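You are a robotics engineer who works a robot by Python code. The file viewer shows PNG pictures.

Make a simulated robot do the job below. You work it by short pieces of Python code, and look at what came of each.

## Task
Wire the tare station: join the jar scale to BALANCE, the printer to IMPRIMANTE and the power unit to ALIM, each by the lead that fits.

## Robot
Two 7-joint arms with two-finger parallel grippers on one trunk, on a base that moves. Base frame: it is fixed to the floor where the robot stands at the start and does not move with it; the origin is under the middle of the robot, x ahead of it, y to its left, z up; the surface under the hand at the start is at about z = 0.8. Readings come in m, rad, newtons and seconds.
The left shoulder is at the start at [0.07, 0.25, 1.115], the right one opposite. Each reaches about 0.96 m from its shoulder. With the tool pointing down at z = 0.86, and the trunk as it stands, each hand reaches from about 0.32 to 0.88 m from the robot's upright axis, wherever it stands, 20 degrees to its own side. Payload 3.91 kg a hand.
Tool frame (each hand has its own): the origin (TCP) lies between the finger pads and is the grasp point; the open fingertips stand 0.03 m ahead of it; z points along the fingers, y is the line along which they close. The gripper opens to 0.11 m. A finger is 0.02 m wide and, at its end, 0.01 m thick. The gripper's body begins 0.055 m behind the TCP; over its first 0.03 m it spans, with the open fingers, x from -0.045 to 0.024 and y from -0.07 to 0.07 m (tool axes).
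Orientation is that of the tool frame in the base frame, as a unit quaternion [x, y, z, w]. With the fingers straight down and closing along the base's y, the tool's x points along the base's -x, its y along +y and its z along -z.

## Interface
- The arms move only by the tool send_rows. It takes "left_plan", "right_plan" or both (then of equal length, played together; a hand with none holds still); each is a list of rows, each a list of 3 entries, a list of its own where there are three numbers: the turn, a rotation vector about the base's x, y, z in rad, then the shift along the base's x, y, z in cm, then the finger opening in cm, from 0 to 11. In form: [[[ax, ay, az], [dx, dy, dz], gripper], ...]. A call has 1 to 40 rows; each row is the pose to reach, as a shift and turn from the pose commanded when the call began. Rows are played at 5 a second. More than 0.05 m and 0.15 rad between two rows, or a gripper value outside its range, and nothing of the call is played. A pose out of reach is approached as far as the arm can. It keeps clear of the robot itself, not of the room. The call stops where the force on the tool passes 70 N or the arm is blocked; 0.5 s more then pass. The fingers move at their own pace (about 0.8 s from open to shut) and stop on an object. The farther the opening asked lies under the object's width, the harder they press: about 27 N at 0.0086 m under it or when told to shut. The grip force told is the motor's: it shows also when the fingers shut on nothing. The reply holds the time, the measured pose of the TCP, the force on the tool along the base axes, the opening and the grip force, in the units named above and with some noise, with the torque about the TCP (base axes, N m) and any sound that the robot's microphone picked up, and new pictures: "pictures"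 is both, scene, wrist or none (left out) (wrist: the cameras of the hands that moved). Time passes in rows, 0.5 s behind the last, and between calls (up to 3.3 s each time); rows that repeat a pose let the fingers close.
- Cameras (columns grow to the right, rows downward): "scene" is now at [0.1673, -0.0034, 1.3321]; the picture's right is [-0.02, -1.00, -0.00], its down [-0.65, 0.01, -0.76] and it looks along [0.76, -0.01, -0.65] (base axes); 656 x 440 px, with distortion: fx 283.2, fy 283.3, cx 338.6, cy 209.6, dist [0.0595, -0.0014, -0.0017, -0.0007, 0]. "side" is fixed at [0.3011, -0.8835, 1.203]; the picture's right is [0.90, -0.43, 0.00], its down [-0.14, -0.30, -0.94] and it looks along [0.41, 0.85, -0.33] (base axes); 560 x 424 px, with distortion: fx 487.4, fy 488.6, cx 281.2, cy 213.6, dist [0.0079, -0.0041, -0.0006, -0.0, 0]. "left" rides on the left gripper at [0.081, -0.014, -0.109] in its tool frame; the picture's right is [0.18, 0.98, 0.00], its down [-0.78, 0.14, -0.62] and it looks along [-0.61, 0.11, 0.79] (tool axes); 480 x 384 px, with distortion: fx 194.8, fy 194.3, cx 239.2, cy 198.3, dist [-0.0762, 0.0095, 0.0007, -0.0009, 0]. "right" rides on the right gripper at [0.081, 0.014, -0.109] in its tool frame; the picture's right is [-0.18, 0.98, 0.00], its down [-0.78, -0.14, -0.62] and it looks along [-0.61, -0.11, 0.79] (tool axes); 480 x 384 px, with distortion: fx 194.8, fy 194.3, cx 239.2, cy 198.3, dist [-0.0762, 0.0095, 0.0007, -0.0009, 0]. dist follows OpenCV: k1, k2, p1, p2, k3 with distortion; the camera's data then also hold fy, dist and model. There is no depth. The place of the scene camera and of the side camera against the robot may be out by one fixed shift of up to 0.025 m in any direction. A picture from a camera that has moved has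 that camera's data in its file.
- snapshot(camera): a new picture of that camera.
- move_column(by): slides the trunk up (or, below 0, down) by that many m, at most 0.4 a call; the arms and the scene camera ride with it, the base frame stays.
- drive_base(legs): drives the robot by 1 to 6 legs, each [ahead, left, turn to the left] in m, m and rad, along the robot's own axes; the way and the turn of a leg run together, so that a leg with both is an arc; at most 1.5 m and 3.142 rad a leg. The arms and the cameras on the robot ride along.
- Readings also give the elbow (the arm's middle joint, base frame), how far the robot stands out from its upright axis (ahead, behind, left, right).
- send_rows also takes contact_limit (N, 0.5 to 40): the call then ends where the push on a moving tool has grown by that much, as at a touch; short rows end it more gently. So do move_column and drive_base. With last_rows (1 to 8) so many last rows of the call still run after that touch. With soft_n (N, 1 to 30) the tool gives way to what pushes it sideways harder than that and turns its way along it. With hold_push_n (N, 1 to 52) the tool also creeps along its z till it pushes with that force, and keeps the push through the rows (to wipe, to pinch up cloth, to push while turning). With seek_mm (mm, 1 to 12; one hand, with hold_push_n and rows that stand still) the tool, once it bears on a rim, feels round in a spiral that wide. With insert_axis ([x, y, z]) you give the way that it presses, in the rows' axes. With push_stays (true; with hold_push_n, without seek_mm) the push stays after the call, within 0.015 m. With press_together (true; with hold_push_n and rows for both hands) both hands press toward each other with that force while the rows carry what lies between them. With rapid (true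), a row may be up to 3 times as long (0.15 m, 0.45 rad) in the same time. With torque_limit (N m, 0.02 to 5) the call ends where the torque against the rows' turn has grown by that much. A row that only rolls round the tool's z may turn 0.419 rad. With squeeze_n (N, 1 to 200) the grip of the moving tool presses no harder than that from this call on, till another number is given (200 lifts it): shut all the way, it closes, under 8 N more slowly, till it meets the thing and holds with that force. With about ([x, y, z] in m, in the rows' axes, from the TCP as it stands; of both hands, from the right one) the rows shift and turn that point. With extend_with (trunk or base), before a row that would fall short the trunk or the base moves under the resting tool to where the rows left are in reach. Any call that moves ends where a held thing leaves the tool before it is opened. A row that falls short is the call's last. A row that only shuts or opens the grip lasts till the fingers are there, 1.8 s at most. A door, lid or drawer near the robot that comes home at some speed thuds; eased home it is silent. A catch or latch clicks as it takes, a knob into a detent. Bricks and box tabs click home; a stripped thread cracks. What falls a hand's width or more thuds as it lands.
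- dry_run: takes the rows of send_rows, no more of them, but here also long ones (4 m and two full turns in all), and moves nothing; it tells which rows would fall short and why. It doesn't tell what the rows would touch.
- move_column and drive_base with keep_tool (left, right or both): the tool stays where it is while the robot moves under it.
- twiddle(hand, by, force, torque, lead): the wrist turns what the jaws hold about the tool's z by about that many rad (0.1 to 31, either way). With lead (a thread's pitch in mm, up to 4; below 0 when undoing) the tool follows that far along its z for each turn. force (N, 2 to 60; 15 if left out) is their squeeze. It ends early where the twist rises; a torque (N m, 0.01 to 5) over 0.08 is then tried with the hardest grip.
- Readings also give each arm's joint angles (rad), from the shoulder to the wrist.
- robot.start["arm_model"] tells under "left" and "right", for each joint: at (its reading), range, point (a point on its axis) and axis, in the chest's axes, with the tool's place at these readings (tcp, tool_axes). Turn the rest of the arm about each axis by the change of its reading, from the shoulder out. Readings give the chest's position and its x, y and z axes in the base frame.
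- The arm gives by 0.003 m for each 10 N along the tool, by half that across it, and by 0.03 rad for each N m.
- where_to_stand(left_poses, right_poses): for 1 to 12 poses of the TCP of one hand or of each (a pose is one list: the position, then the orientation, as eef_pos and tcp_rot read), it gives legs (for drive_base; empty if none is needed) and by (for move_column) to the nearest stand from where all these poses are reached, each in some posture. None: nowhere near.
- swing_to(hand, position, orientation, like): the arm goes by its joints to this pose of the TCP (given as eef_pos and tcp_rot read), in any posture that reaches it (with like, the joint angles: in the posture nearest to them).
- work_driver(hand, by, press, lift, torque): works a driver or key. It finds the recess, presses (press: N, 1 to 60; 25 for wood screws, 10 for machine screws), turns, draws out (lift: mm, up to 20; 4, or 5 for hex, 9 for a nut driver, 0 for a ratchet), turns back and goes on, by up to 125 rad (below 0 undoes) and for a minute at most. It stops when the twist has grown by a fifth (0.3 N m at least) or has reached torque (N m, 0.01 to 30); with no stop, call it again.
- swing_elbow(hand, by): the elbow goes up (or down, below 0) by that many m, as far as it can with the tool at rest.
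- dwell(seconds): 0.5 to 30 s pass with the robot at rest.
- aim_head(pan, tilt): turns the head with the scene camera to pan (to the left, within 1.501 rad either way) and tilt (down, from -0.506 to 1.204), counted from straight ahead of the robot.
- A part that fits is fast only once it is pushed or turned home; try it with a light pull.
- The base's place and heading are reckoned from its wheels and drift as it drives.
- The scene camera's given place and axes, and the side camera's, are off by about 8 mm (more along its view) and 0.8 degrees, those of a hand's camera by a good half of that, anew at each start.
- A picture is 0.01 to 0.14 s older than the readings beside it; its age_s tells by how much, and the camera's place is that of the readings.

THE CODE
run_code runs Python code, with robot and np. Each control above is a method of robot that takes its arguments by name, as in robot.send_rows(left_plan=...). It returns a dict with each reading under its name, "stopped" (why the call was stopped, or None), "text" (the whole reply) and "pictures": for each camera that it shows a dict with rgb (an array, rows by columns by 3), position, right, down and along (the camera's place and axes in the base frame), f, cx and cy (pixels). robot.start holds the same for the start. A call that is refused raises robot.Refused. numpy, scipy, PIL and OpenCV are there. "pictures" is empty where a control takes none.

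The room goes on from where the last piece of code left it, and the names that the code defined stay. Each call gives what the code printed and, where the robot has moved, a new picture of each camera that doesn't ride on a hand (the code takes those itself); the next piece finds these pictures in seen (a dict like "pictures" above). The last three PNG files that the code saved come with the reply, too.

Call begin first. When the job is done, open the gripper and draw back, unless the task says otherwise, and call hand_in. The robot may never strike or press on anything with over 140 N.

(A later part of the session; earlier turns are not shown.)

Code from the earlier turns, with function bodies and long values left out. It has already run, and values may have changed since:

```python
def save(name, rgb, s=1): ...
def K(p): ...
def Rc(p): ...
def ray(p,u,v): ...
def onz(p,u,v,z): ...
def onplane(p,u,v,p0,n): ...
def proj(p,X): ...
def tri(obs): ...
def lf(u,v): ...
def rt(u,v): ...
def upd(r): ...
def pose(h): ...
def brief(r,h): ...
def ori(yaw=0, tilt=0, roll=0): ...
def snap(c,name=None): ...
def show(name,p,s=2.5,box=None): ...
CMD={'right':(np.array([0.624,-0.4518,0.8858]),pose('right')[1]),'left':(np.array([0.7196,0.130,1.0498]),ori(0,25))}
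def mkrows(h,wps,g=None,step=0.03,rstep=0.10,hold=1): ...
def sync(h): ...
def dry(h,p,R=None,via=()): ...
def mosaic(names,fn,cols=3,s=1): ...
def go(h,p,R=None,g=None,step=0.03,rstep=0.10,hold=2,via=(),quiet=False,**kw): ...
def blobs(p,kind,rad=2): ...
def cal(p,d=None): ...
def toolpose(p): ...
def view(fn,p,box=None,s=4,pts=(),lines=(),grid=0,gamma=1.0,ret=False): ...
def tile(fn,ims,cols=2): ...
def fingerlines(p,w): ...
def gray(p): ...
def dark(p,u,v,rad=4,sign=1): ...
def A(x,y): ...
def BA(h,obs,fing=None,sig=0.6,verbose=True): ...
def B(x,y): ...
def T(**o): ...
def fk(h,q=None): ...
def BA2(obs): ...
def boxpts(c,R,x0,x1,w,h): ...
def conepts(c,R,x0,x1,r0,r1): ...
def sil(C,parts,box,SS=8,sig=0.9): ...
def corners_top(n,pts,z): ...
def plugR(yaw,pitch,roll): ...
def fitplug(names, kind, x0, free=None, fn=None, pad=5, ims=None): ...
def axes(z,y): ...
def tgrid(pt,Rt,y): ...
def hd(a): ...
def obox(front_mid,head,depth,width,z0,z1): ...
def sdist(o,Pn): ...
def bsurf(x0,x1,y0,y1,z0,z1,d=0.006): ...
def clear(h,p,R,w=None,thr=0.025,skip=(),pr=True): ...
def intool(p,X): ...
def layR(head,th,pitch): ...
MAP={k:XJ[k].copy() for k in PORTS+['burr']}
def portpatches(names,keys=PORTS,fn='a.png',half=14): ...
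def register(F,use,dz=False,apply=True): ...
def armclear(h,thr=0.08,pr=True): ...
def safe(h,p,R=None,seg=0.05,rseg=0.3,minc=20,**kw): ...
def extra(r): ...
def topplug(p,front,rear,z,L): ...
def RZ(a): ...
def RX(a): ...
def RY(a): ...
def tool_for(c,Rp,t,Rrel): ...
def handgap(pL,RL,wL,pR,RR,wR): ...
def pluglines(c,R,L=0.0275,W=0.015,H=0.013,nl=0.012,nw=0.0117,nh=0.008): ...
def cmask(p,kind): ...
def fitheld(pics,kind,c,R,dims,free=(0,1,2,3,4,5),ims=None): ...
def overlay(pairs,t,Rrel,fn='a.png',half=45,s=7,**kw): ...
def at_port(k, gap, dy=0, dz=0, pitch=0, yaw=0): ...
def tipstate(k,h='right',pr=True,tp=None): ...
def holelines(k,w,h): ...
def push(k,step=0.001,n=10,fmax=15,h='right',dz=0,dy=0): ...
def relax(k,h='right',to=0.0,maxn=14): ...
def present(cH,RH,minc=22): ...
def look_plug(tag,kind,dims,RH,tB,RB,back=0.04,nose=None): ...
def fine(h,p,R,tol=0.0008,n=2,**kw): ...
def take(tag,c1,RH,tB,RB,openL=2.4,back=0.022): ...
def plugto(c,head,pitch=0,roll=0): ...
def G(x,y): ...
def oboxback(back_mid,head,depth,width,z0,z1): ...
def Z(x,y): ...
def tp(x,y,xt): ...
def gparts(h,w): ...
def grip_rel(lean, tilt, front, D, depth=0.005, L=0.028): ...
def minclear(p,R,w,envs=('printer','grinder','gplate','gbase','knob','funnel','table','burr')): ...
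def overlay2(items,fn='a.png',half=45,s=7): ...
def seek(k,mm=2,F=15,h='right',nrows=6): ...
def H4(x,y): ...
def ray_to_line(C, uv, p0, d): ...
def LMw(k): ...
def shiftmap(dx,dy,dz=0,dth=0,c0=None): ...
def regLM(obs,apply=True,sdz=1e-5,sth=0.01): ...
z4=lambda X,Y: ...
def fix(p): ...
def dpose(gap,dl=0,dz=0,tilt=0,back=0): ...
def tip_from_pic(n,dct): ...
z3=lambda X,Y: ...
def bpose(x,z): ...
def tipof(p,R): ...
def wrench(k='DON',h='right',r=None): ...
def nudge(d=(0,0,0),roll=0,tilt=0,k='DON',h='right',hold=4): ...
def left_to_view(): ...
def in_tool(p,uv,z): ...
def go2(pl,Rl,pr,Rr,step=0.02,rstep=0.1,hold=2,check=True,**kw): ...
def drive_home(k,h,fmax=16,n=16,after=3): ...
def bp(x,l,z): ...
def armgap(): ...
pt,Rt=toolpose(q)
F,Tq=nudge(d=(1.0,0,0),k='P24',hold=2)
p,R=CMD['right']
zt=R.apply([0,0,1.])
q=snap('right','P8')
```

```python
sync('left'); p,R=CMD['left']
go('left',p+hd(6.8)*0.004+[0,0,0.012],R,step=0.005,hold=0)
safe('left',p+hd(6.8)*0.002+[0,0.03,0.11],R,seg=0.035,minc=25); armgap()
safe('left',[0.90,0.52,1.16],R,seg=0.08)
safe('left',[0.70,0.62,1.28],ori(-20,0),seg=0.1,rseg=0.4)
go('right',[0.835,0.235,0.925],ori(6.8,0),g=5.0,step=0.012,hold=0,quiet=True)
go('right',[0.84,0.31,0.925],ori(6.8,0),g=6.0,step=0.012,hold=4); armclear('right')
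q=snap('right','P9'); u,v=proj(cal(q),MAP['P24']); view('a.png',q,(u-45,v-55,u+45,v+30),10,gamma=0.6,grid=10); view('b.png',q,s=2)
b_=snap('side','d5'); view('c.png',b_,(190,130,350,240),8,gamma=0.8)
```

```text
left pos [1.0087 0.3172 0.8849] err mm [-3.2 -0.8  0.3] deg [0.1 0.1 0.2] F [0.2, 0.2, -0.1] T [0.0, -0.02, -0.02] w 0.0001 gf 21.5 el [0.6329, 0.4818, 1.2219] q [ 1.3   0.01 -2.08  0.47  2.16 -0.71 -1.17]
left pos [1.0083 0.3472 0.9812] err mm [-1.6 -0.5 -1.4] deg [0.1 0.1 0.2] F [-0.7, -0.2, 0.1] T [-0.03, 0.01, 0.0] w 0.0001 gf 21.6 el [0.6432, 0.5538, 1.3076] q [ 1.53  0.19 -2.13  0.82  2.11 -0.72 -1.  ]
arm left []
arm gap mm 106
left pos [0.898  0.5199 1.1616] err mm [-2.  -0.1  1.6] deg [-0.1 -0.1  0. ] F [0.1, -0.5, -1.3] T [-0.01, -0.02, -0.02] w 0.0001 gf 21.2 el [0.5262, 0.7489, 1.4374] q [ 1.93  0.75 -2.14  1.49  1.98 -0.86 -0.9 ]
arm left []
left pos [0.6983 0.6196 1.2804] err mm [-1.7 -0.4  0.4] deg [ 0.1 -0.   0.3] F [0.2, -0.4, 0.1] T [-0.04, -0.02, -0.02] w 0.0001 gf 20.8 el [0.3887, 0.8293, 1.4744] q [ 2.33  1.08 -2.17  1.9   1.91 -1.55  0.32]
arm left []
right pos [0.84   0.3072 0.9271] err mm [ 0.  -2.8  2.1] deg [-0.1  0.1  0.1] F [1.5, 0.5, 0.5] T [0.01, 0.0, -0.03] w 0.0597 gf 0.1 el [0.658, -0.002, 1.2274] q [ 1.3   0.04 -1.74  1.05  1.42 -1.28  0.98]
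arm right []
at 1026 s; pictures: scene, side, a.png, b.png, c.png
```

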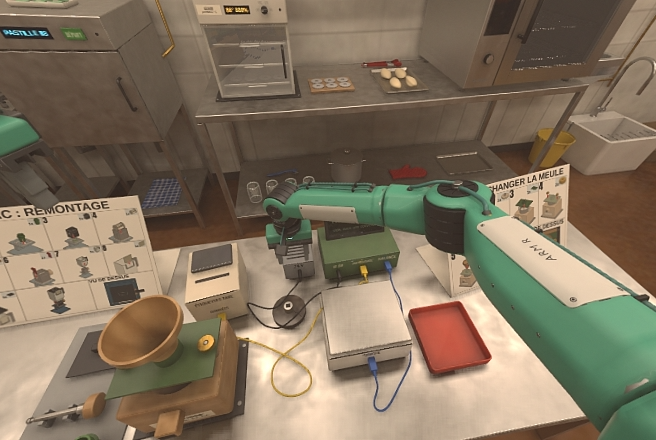

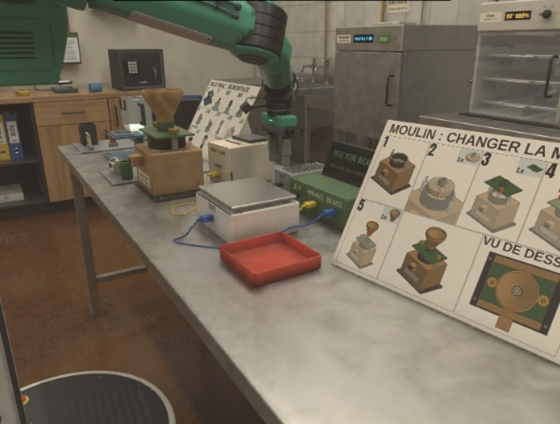

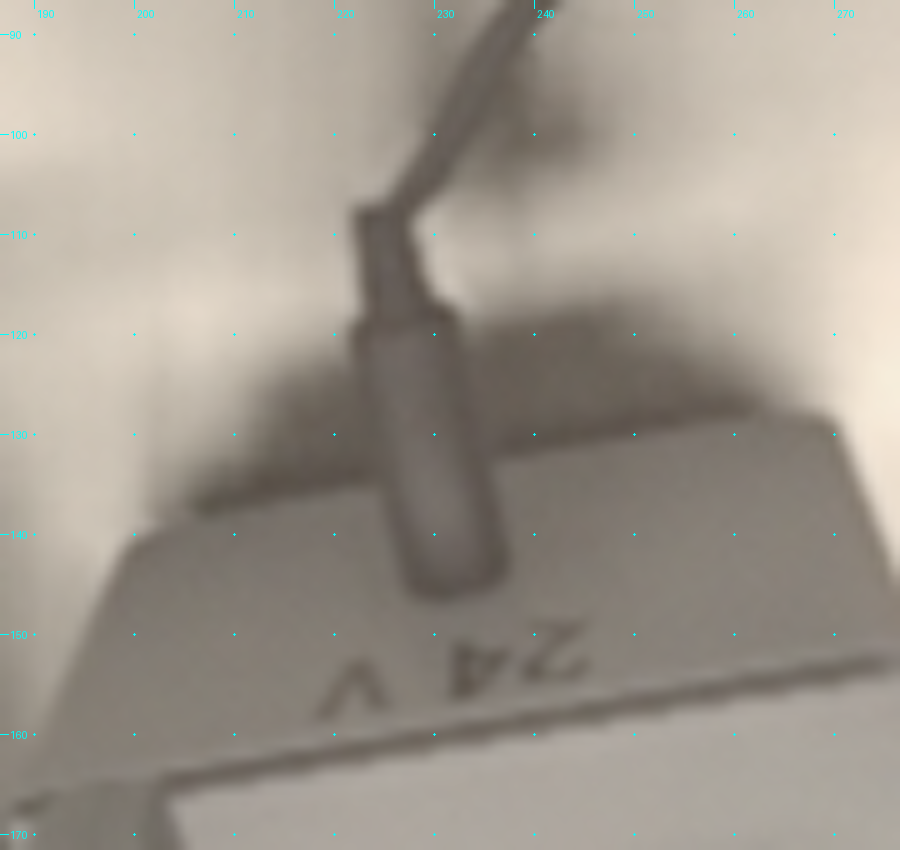

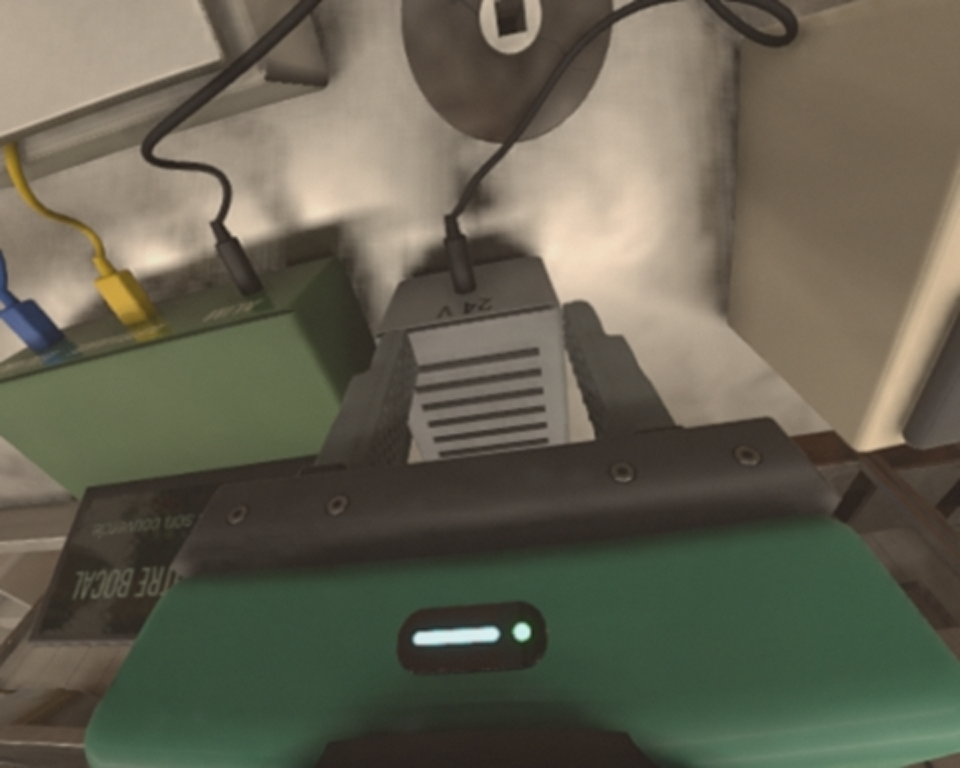

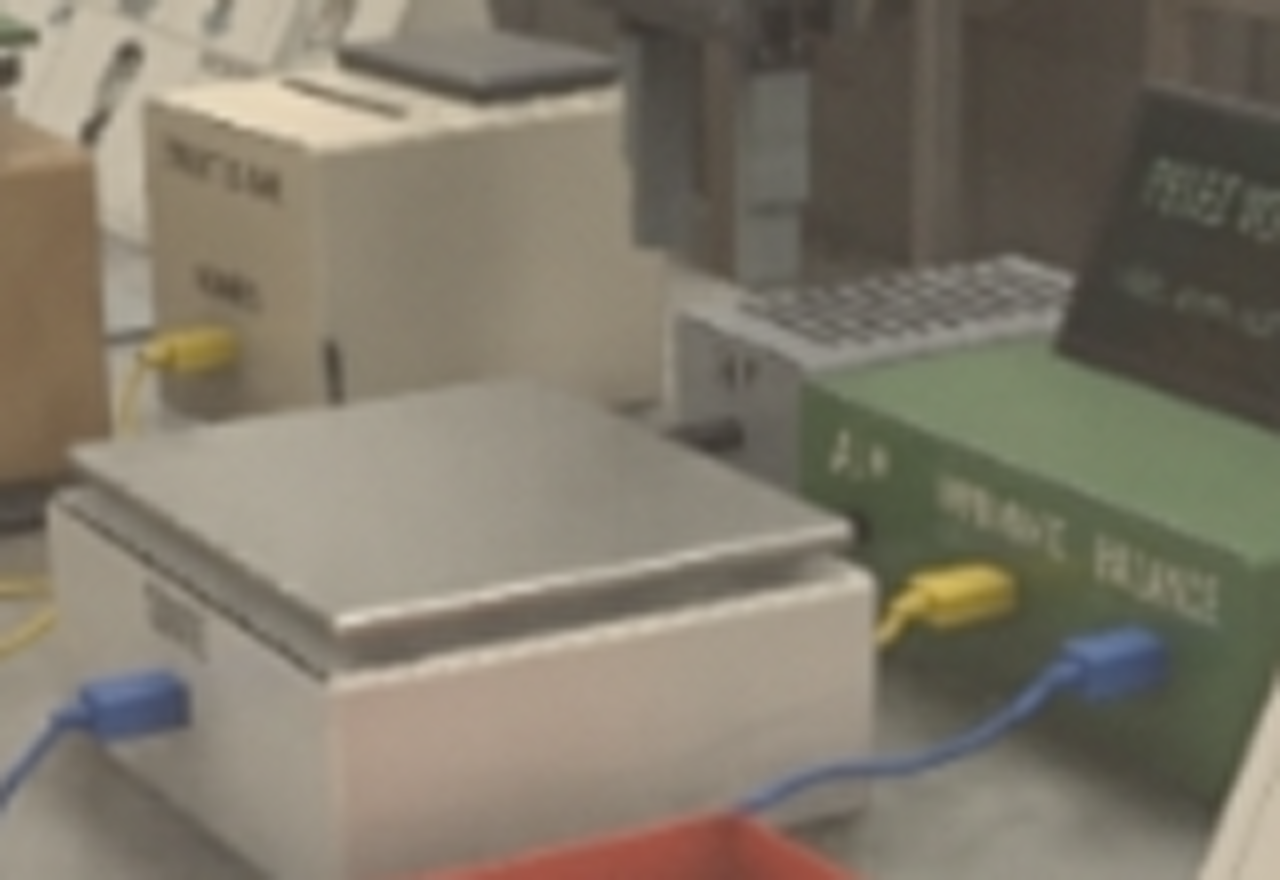

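```python
Rz_=ori(7.7,0)
go('right',[0.84,0.29,0.97],Rz_,step=0.015,hold=0,quiet=True)
p_=np.array([0.872,0.115,0.965]); clear('right',p_,Rz_,0.06,thr=0.05)
safe('right',p_,Rz_,seg=0.1); q1=snap('right','F1')
p_=np.array([0.62,0.13,0.975]); clear('right',p_,Rz_,0.06,thr=0.05)
safe('right',[0.80,0.12,1.0],Rz_,seg=0.1); safe('right',p_,Rz_,seg=0.1); q2=snap('right','F2')
view('a.png',q1,(130,50,340,170),6,gamma=0.7)
u,v=proj(cal(q2),MAP['SORT']); view('b.png',q2,(u-60,v-60,u+60,v+40),8,gamma=0.8)
```

```text
clear [(42, 'fing', 'screen')]
right pos [0.8713 0.1132 0.968 ] err mm [-0.7 -1.8  3. ] deg [-0.1  0.1  0.1] F [-0.5, 0.0, -0.1] T [0.02, 0.02, -0.01] w 0.0597 gf 0.1 el [0.6428, -0.1639, 1.2603] q [ 1.37  0.45 -1.72  1.32  1.45 -1.3   0.81]
arm right []
clear []
right pos [0.8019 0.118  1.0036] err mm [ 1.9 -2.   3.6] deg [-0.1 -0.   0.1] F [-0.4, 0.3, 0.0] T [0.01, -0.01, 0.02] w 0.0597 gf 0.1 el [0.6286, -0.2011, 1.2797] q [ 1.42  0.56 -1.73  1.62  1.42 -1.34  1.  ]
arm right []
right pos [0.6218 0.128  0.9766] err mm [ 1.8 -2.   1.6] deg [-0.2  0.1  0.1] F [0.2, -0.5, -0.1] T [-0.01, -0.01, 0.02] w 0.0597 gf 0.0 el [0.607, -0.2317, 1.2545] q [ 1.32  0.64 -1.82  2.11  1.18 -1.35  1.46]
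arm right []
at 1034 s; pictures: scene, side, a.png, b.png
```

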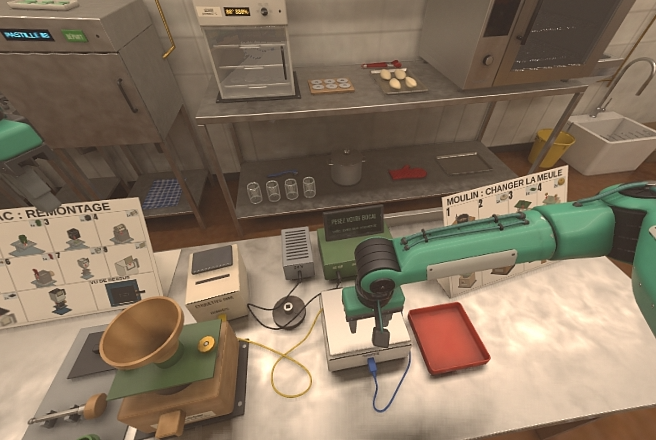

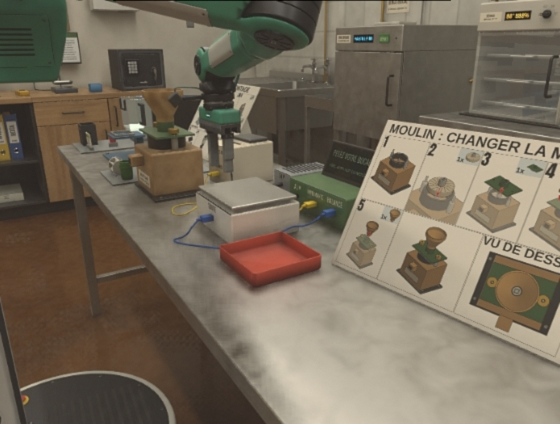

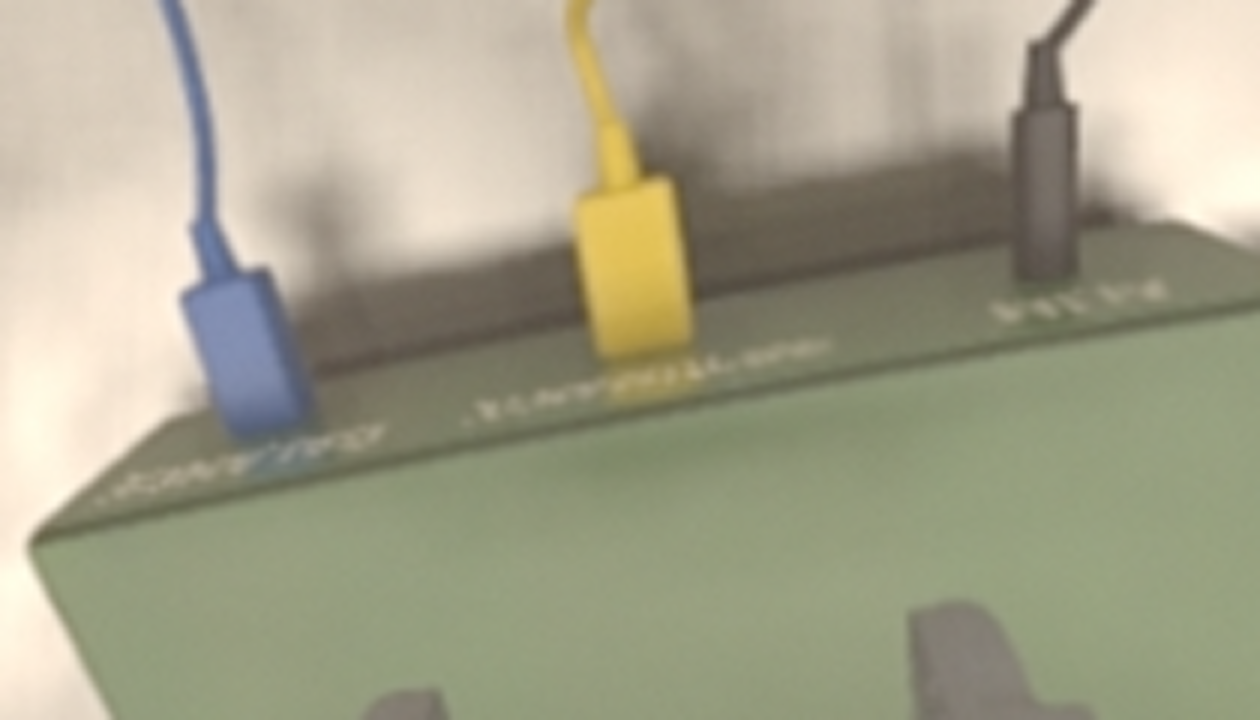

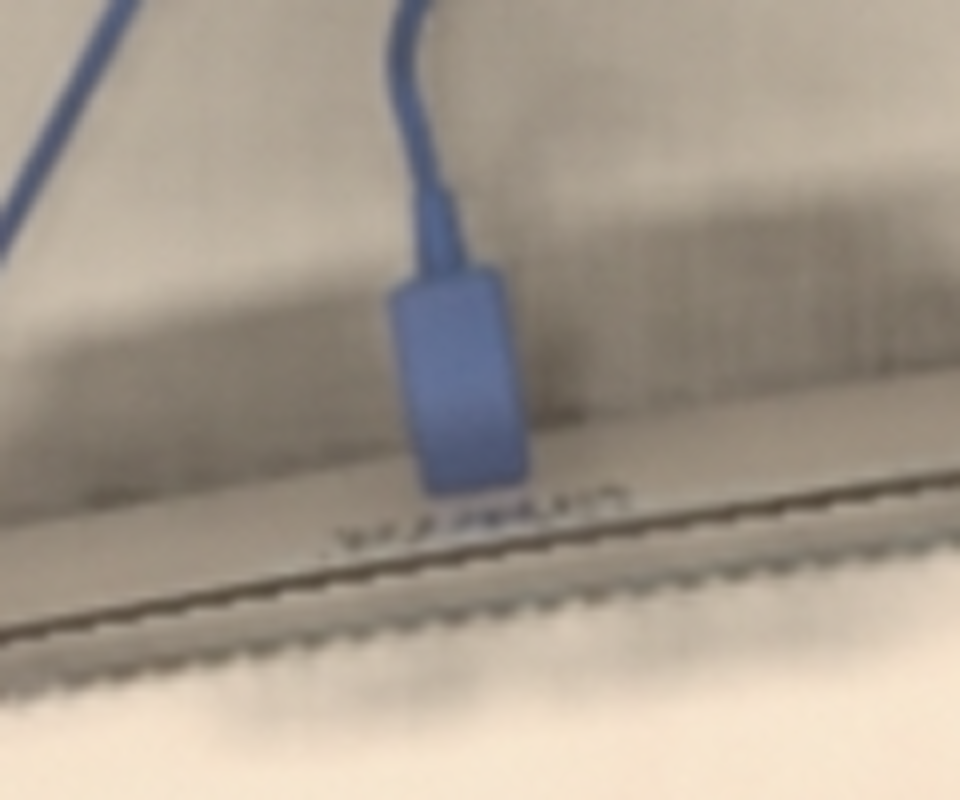

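```python
safe('right',[0.60,0.02,1.15],ori(0,0),seg=0.1)
go('right',[0.58,-0.12,1.22],ori(0,0),g=8.0,hold=2)
go('left',[0.60,0.62,1.28],ori(0,0),g=8.0,hold=2); armclear('left')
r=upd(robot.drive_base(legs=[[-0.12,0,0]])); extra(r); sync('left'); sync('right')
r=upd(robot.dwell(seconds=4)); extra(r); print(r['left_width'],r['right_width'],pose('left')[0],pose('right')[0])
s0=robot.start['pictures']['side']; s1=snap('side','dE'); sc=snap('scene','sE')
tile('a.png',[view(None,dict(s0,cam='side'),(60,70,400,310),3,ret=True),view(None,s1,(60,70,400,310),3,ret=True)],1)
view('b.png',sc,(100,170,520,420),3)
```

```text
right pos [0.6009 0.0182 1.1516] err mm [ 0.9 -1.8  1.6] deg [-0.2  0.1  0.2] F [-0.3, -0.6, 0.8] T [-0.01, 0.0, 0.01] w 0.0597 gf 0.1 el [0.5142, -0.3426, 1.3544] q [ 1.63  1.02 -1.63  2.38  1.58 -1.54  1.4 ]
arm right []
right pos [ 0.5795 -0.122   1.2215] err mm [-0.5 -2.   1.5] deg [-0.2  0.1  0.2] F [-0.4, -0.3, -0.8] T [-0.03, 0.0, 0.0] w 0.0797 gf 0.2 el [0.3599, -0.4153, 1.3556] q [ 1.73  1.46 -1.49  2.38  1.75 -1.72  0.98]
left pos [0.5986 0.6193 1.2782] err mm [-1.4 -0.7 -1.8] deg [0.2 0.1 0. ] F [0.1, -0.3, 0.0] T [0.0, 0.02, 0.0] w 0.0797 gf 0.0 el [0.3198, 0.8625, 1.4174] q [ 2.39  1.31 -2.09  2.17  1.88 -1.69  0.78]
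arm left []
0.0797 0.0797 [0.4781 0.6135 1.2785] [ 0.4605 -0.1281  1.2231]
at 1048 s; pictures: scene, side, a.png, b.png
```

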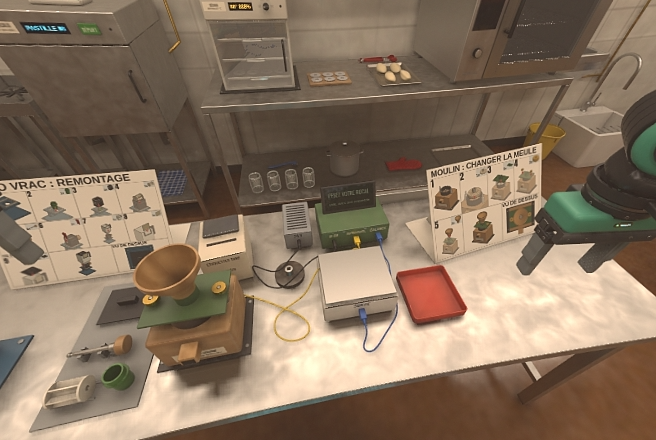

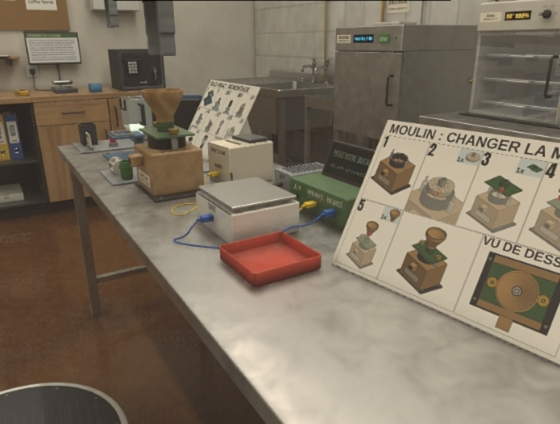

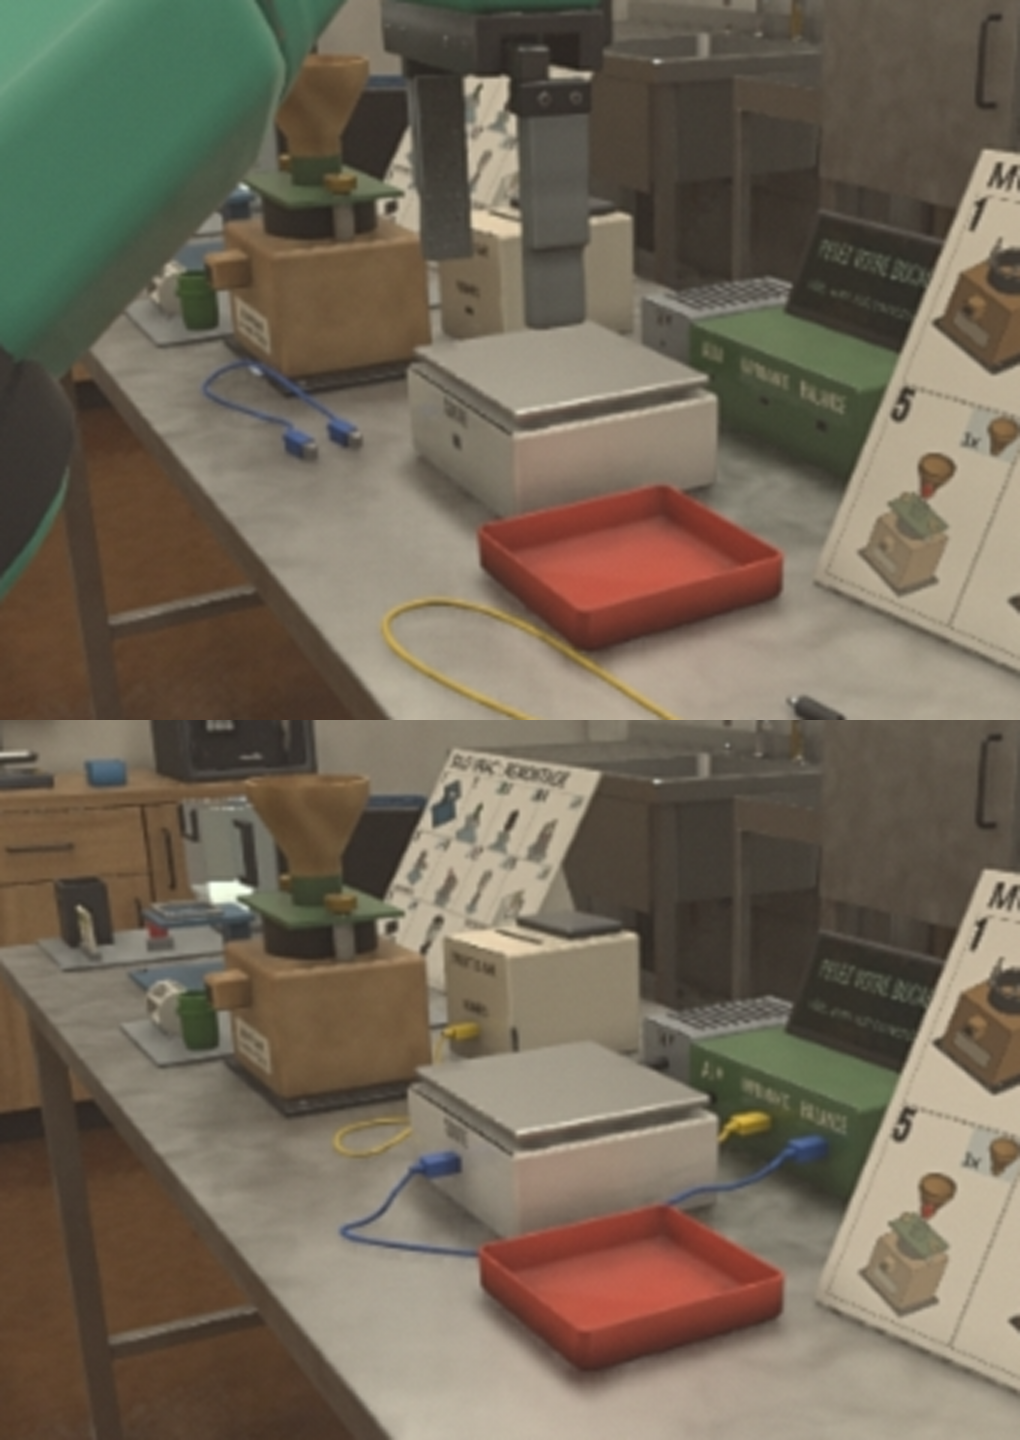

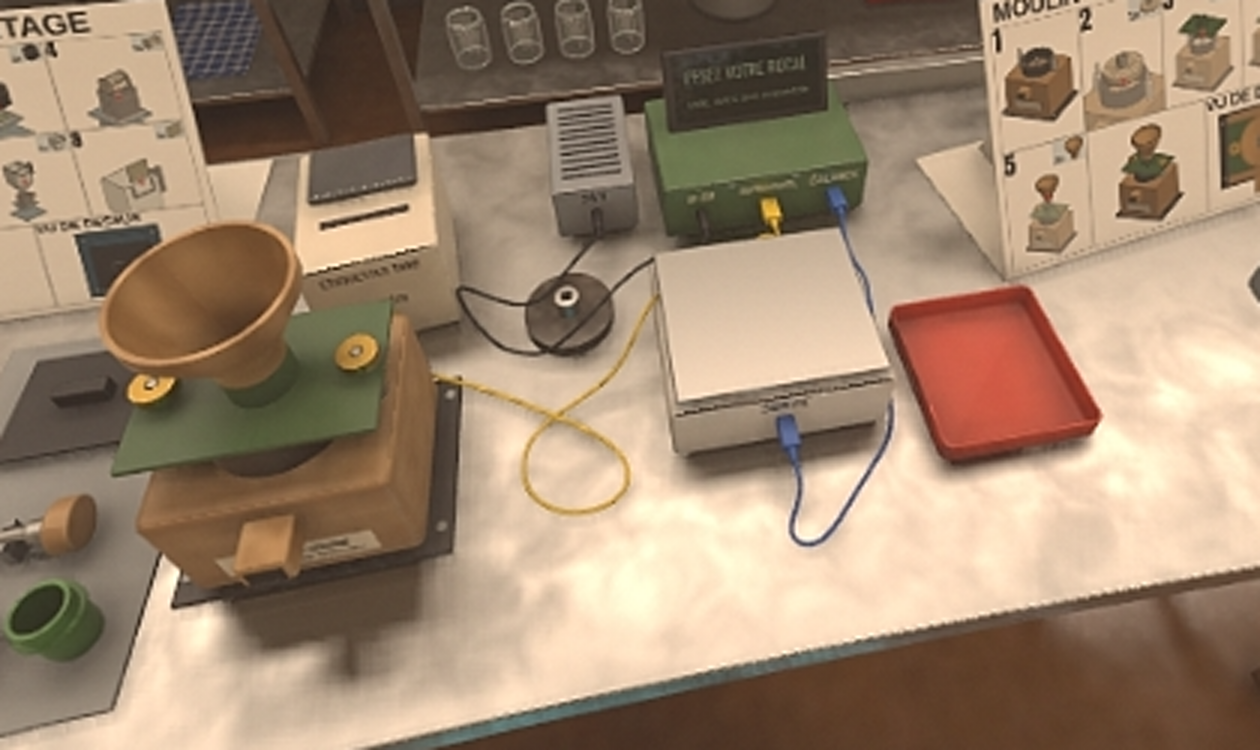

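Request:
hand_in()

```text
Handed in.
```

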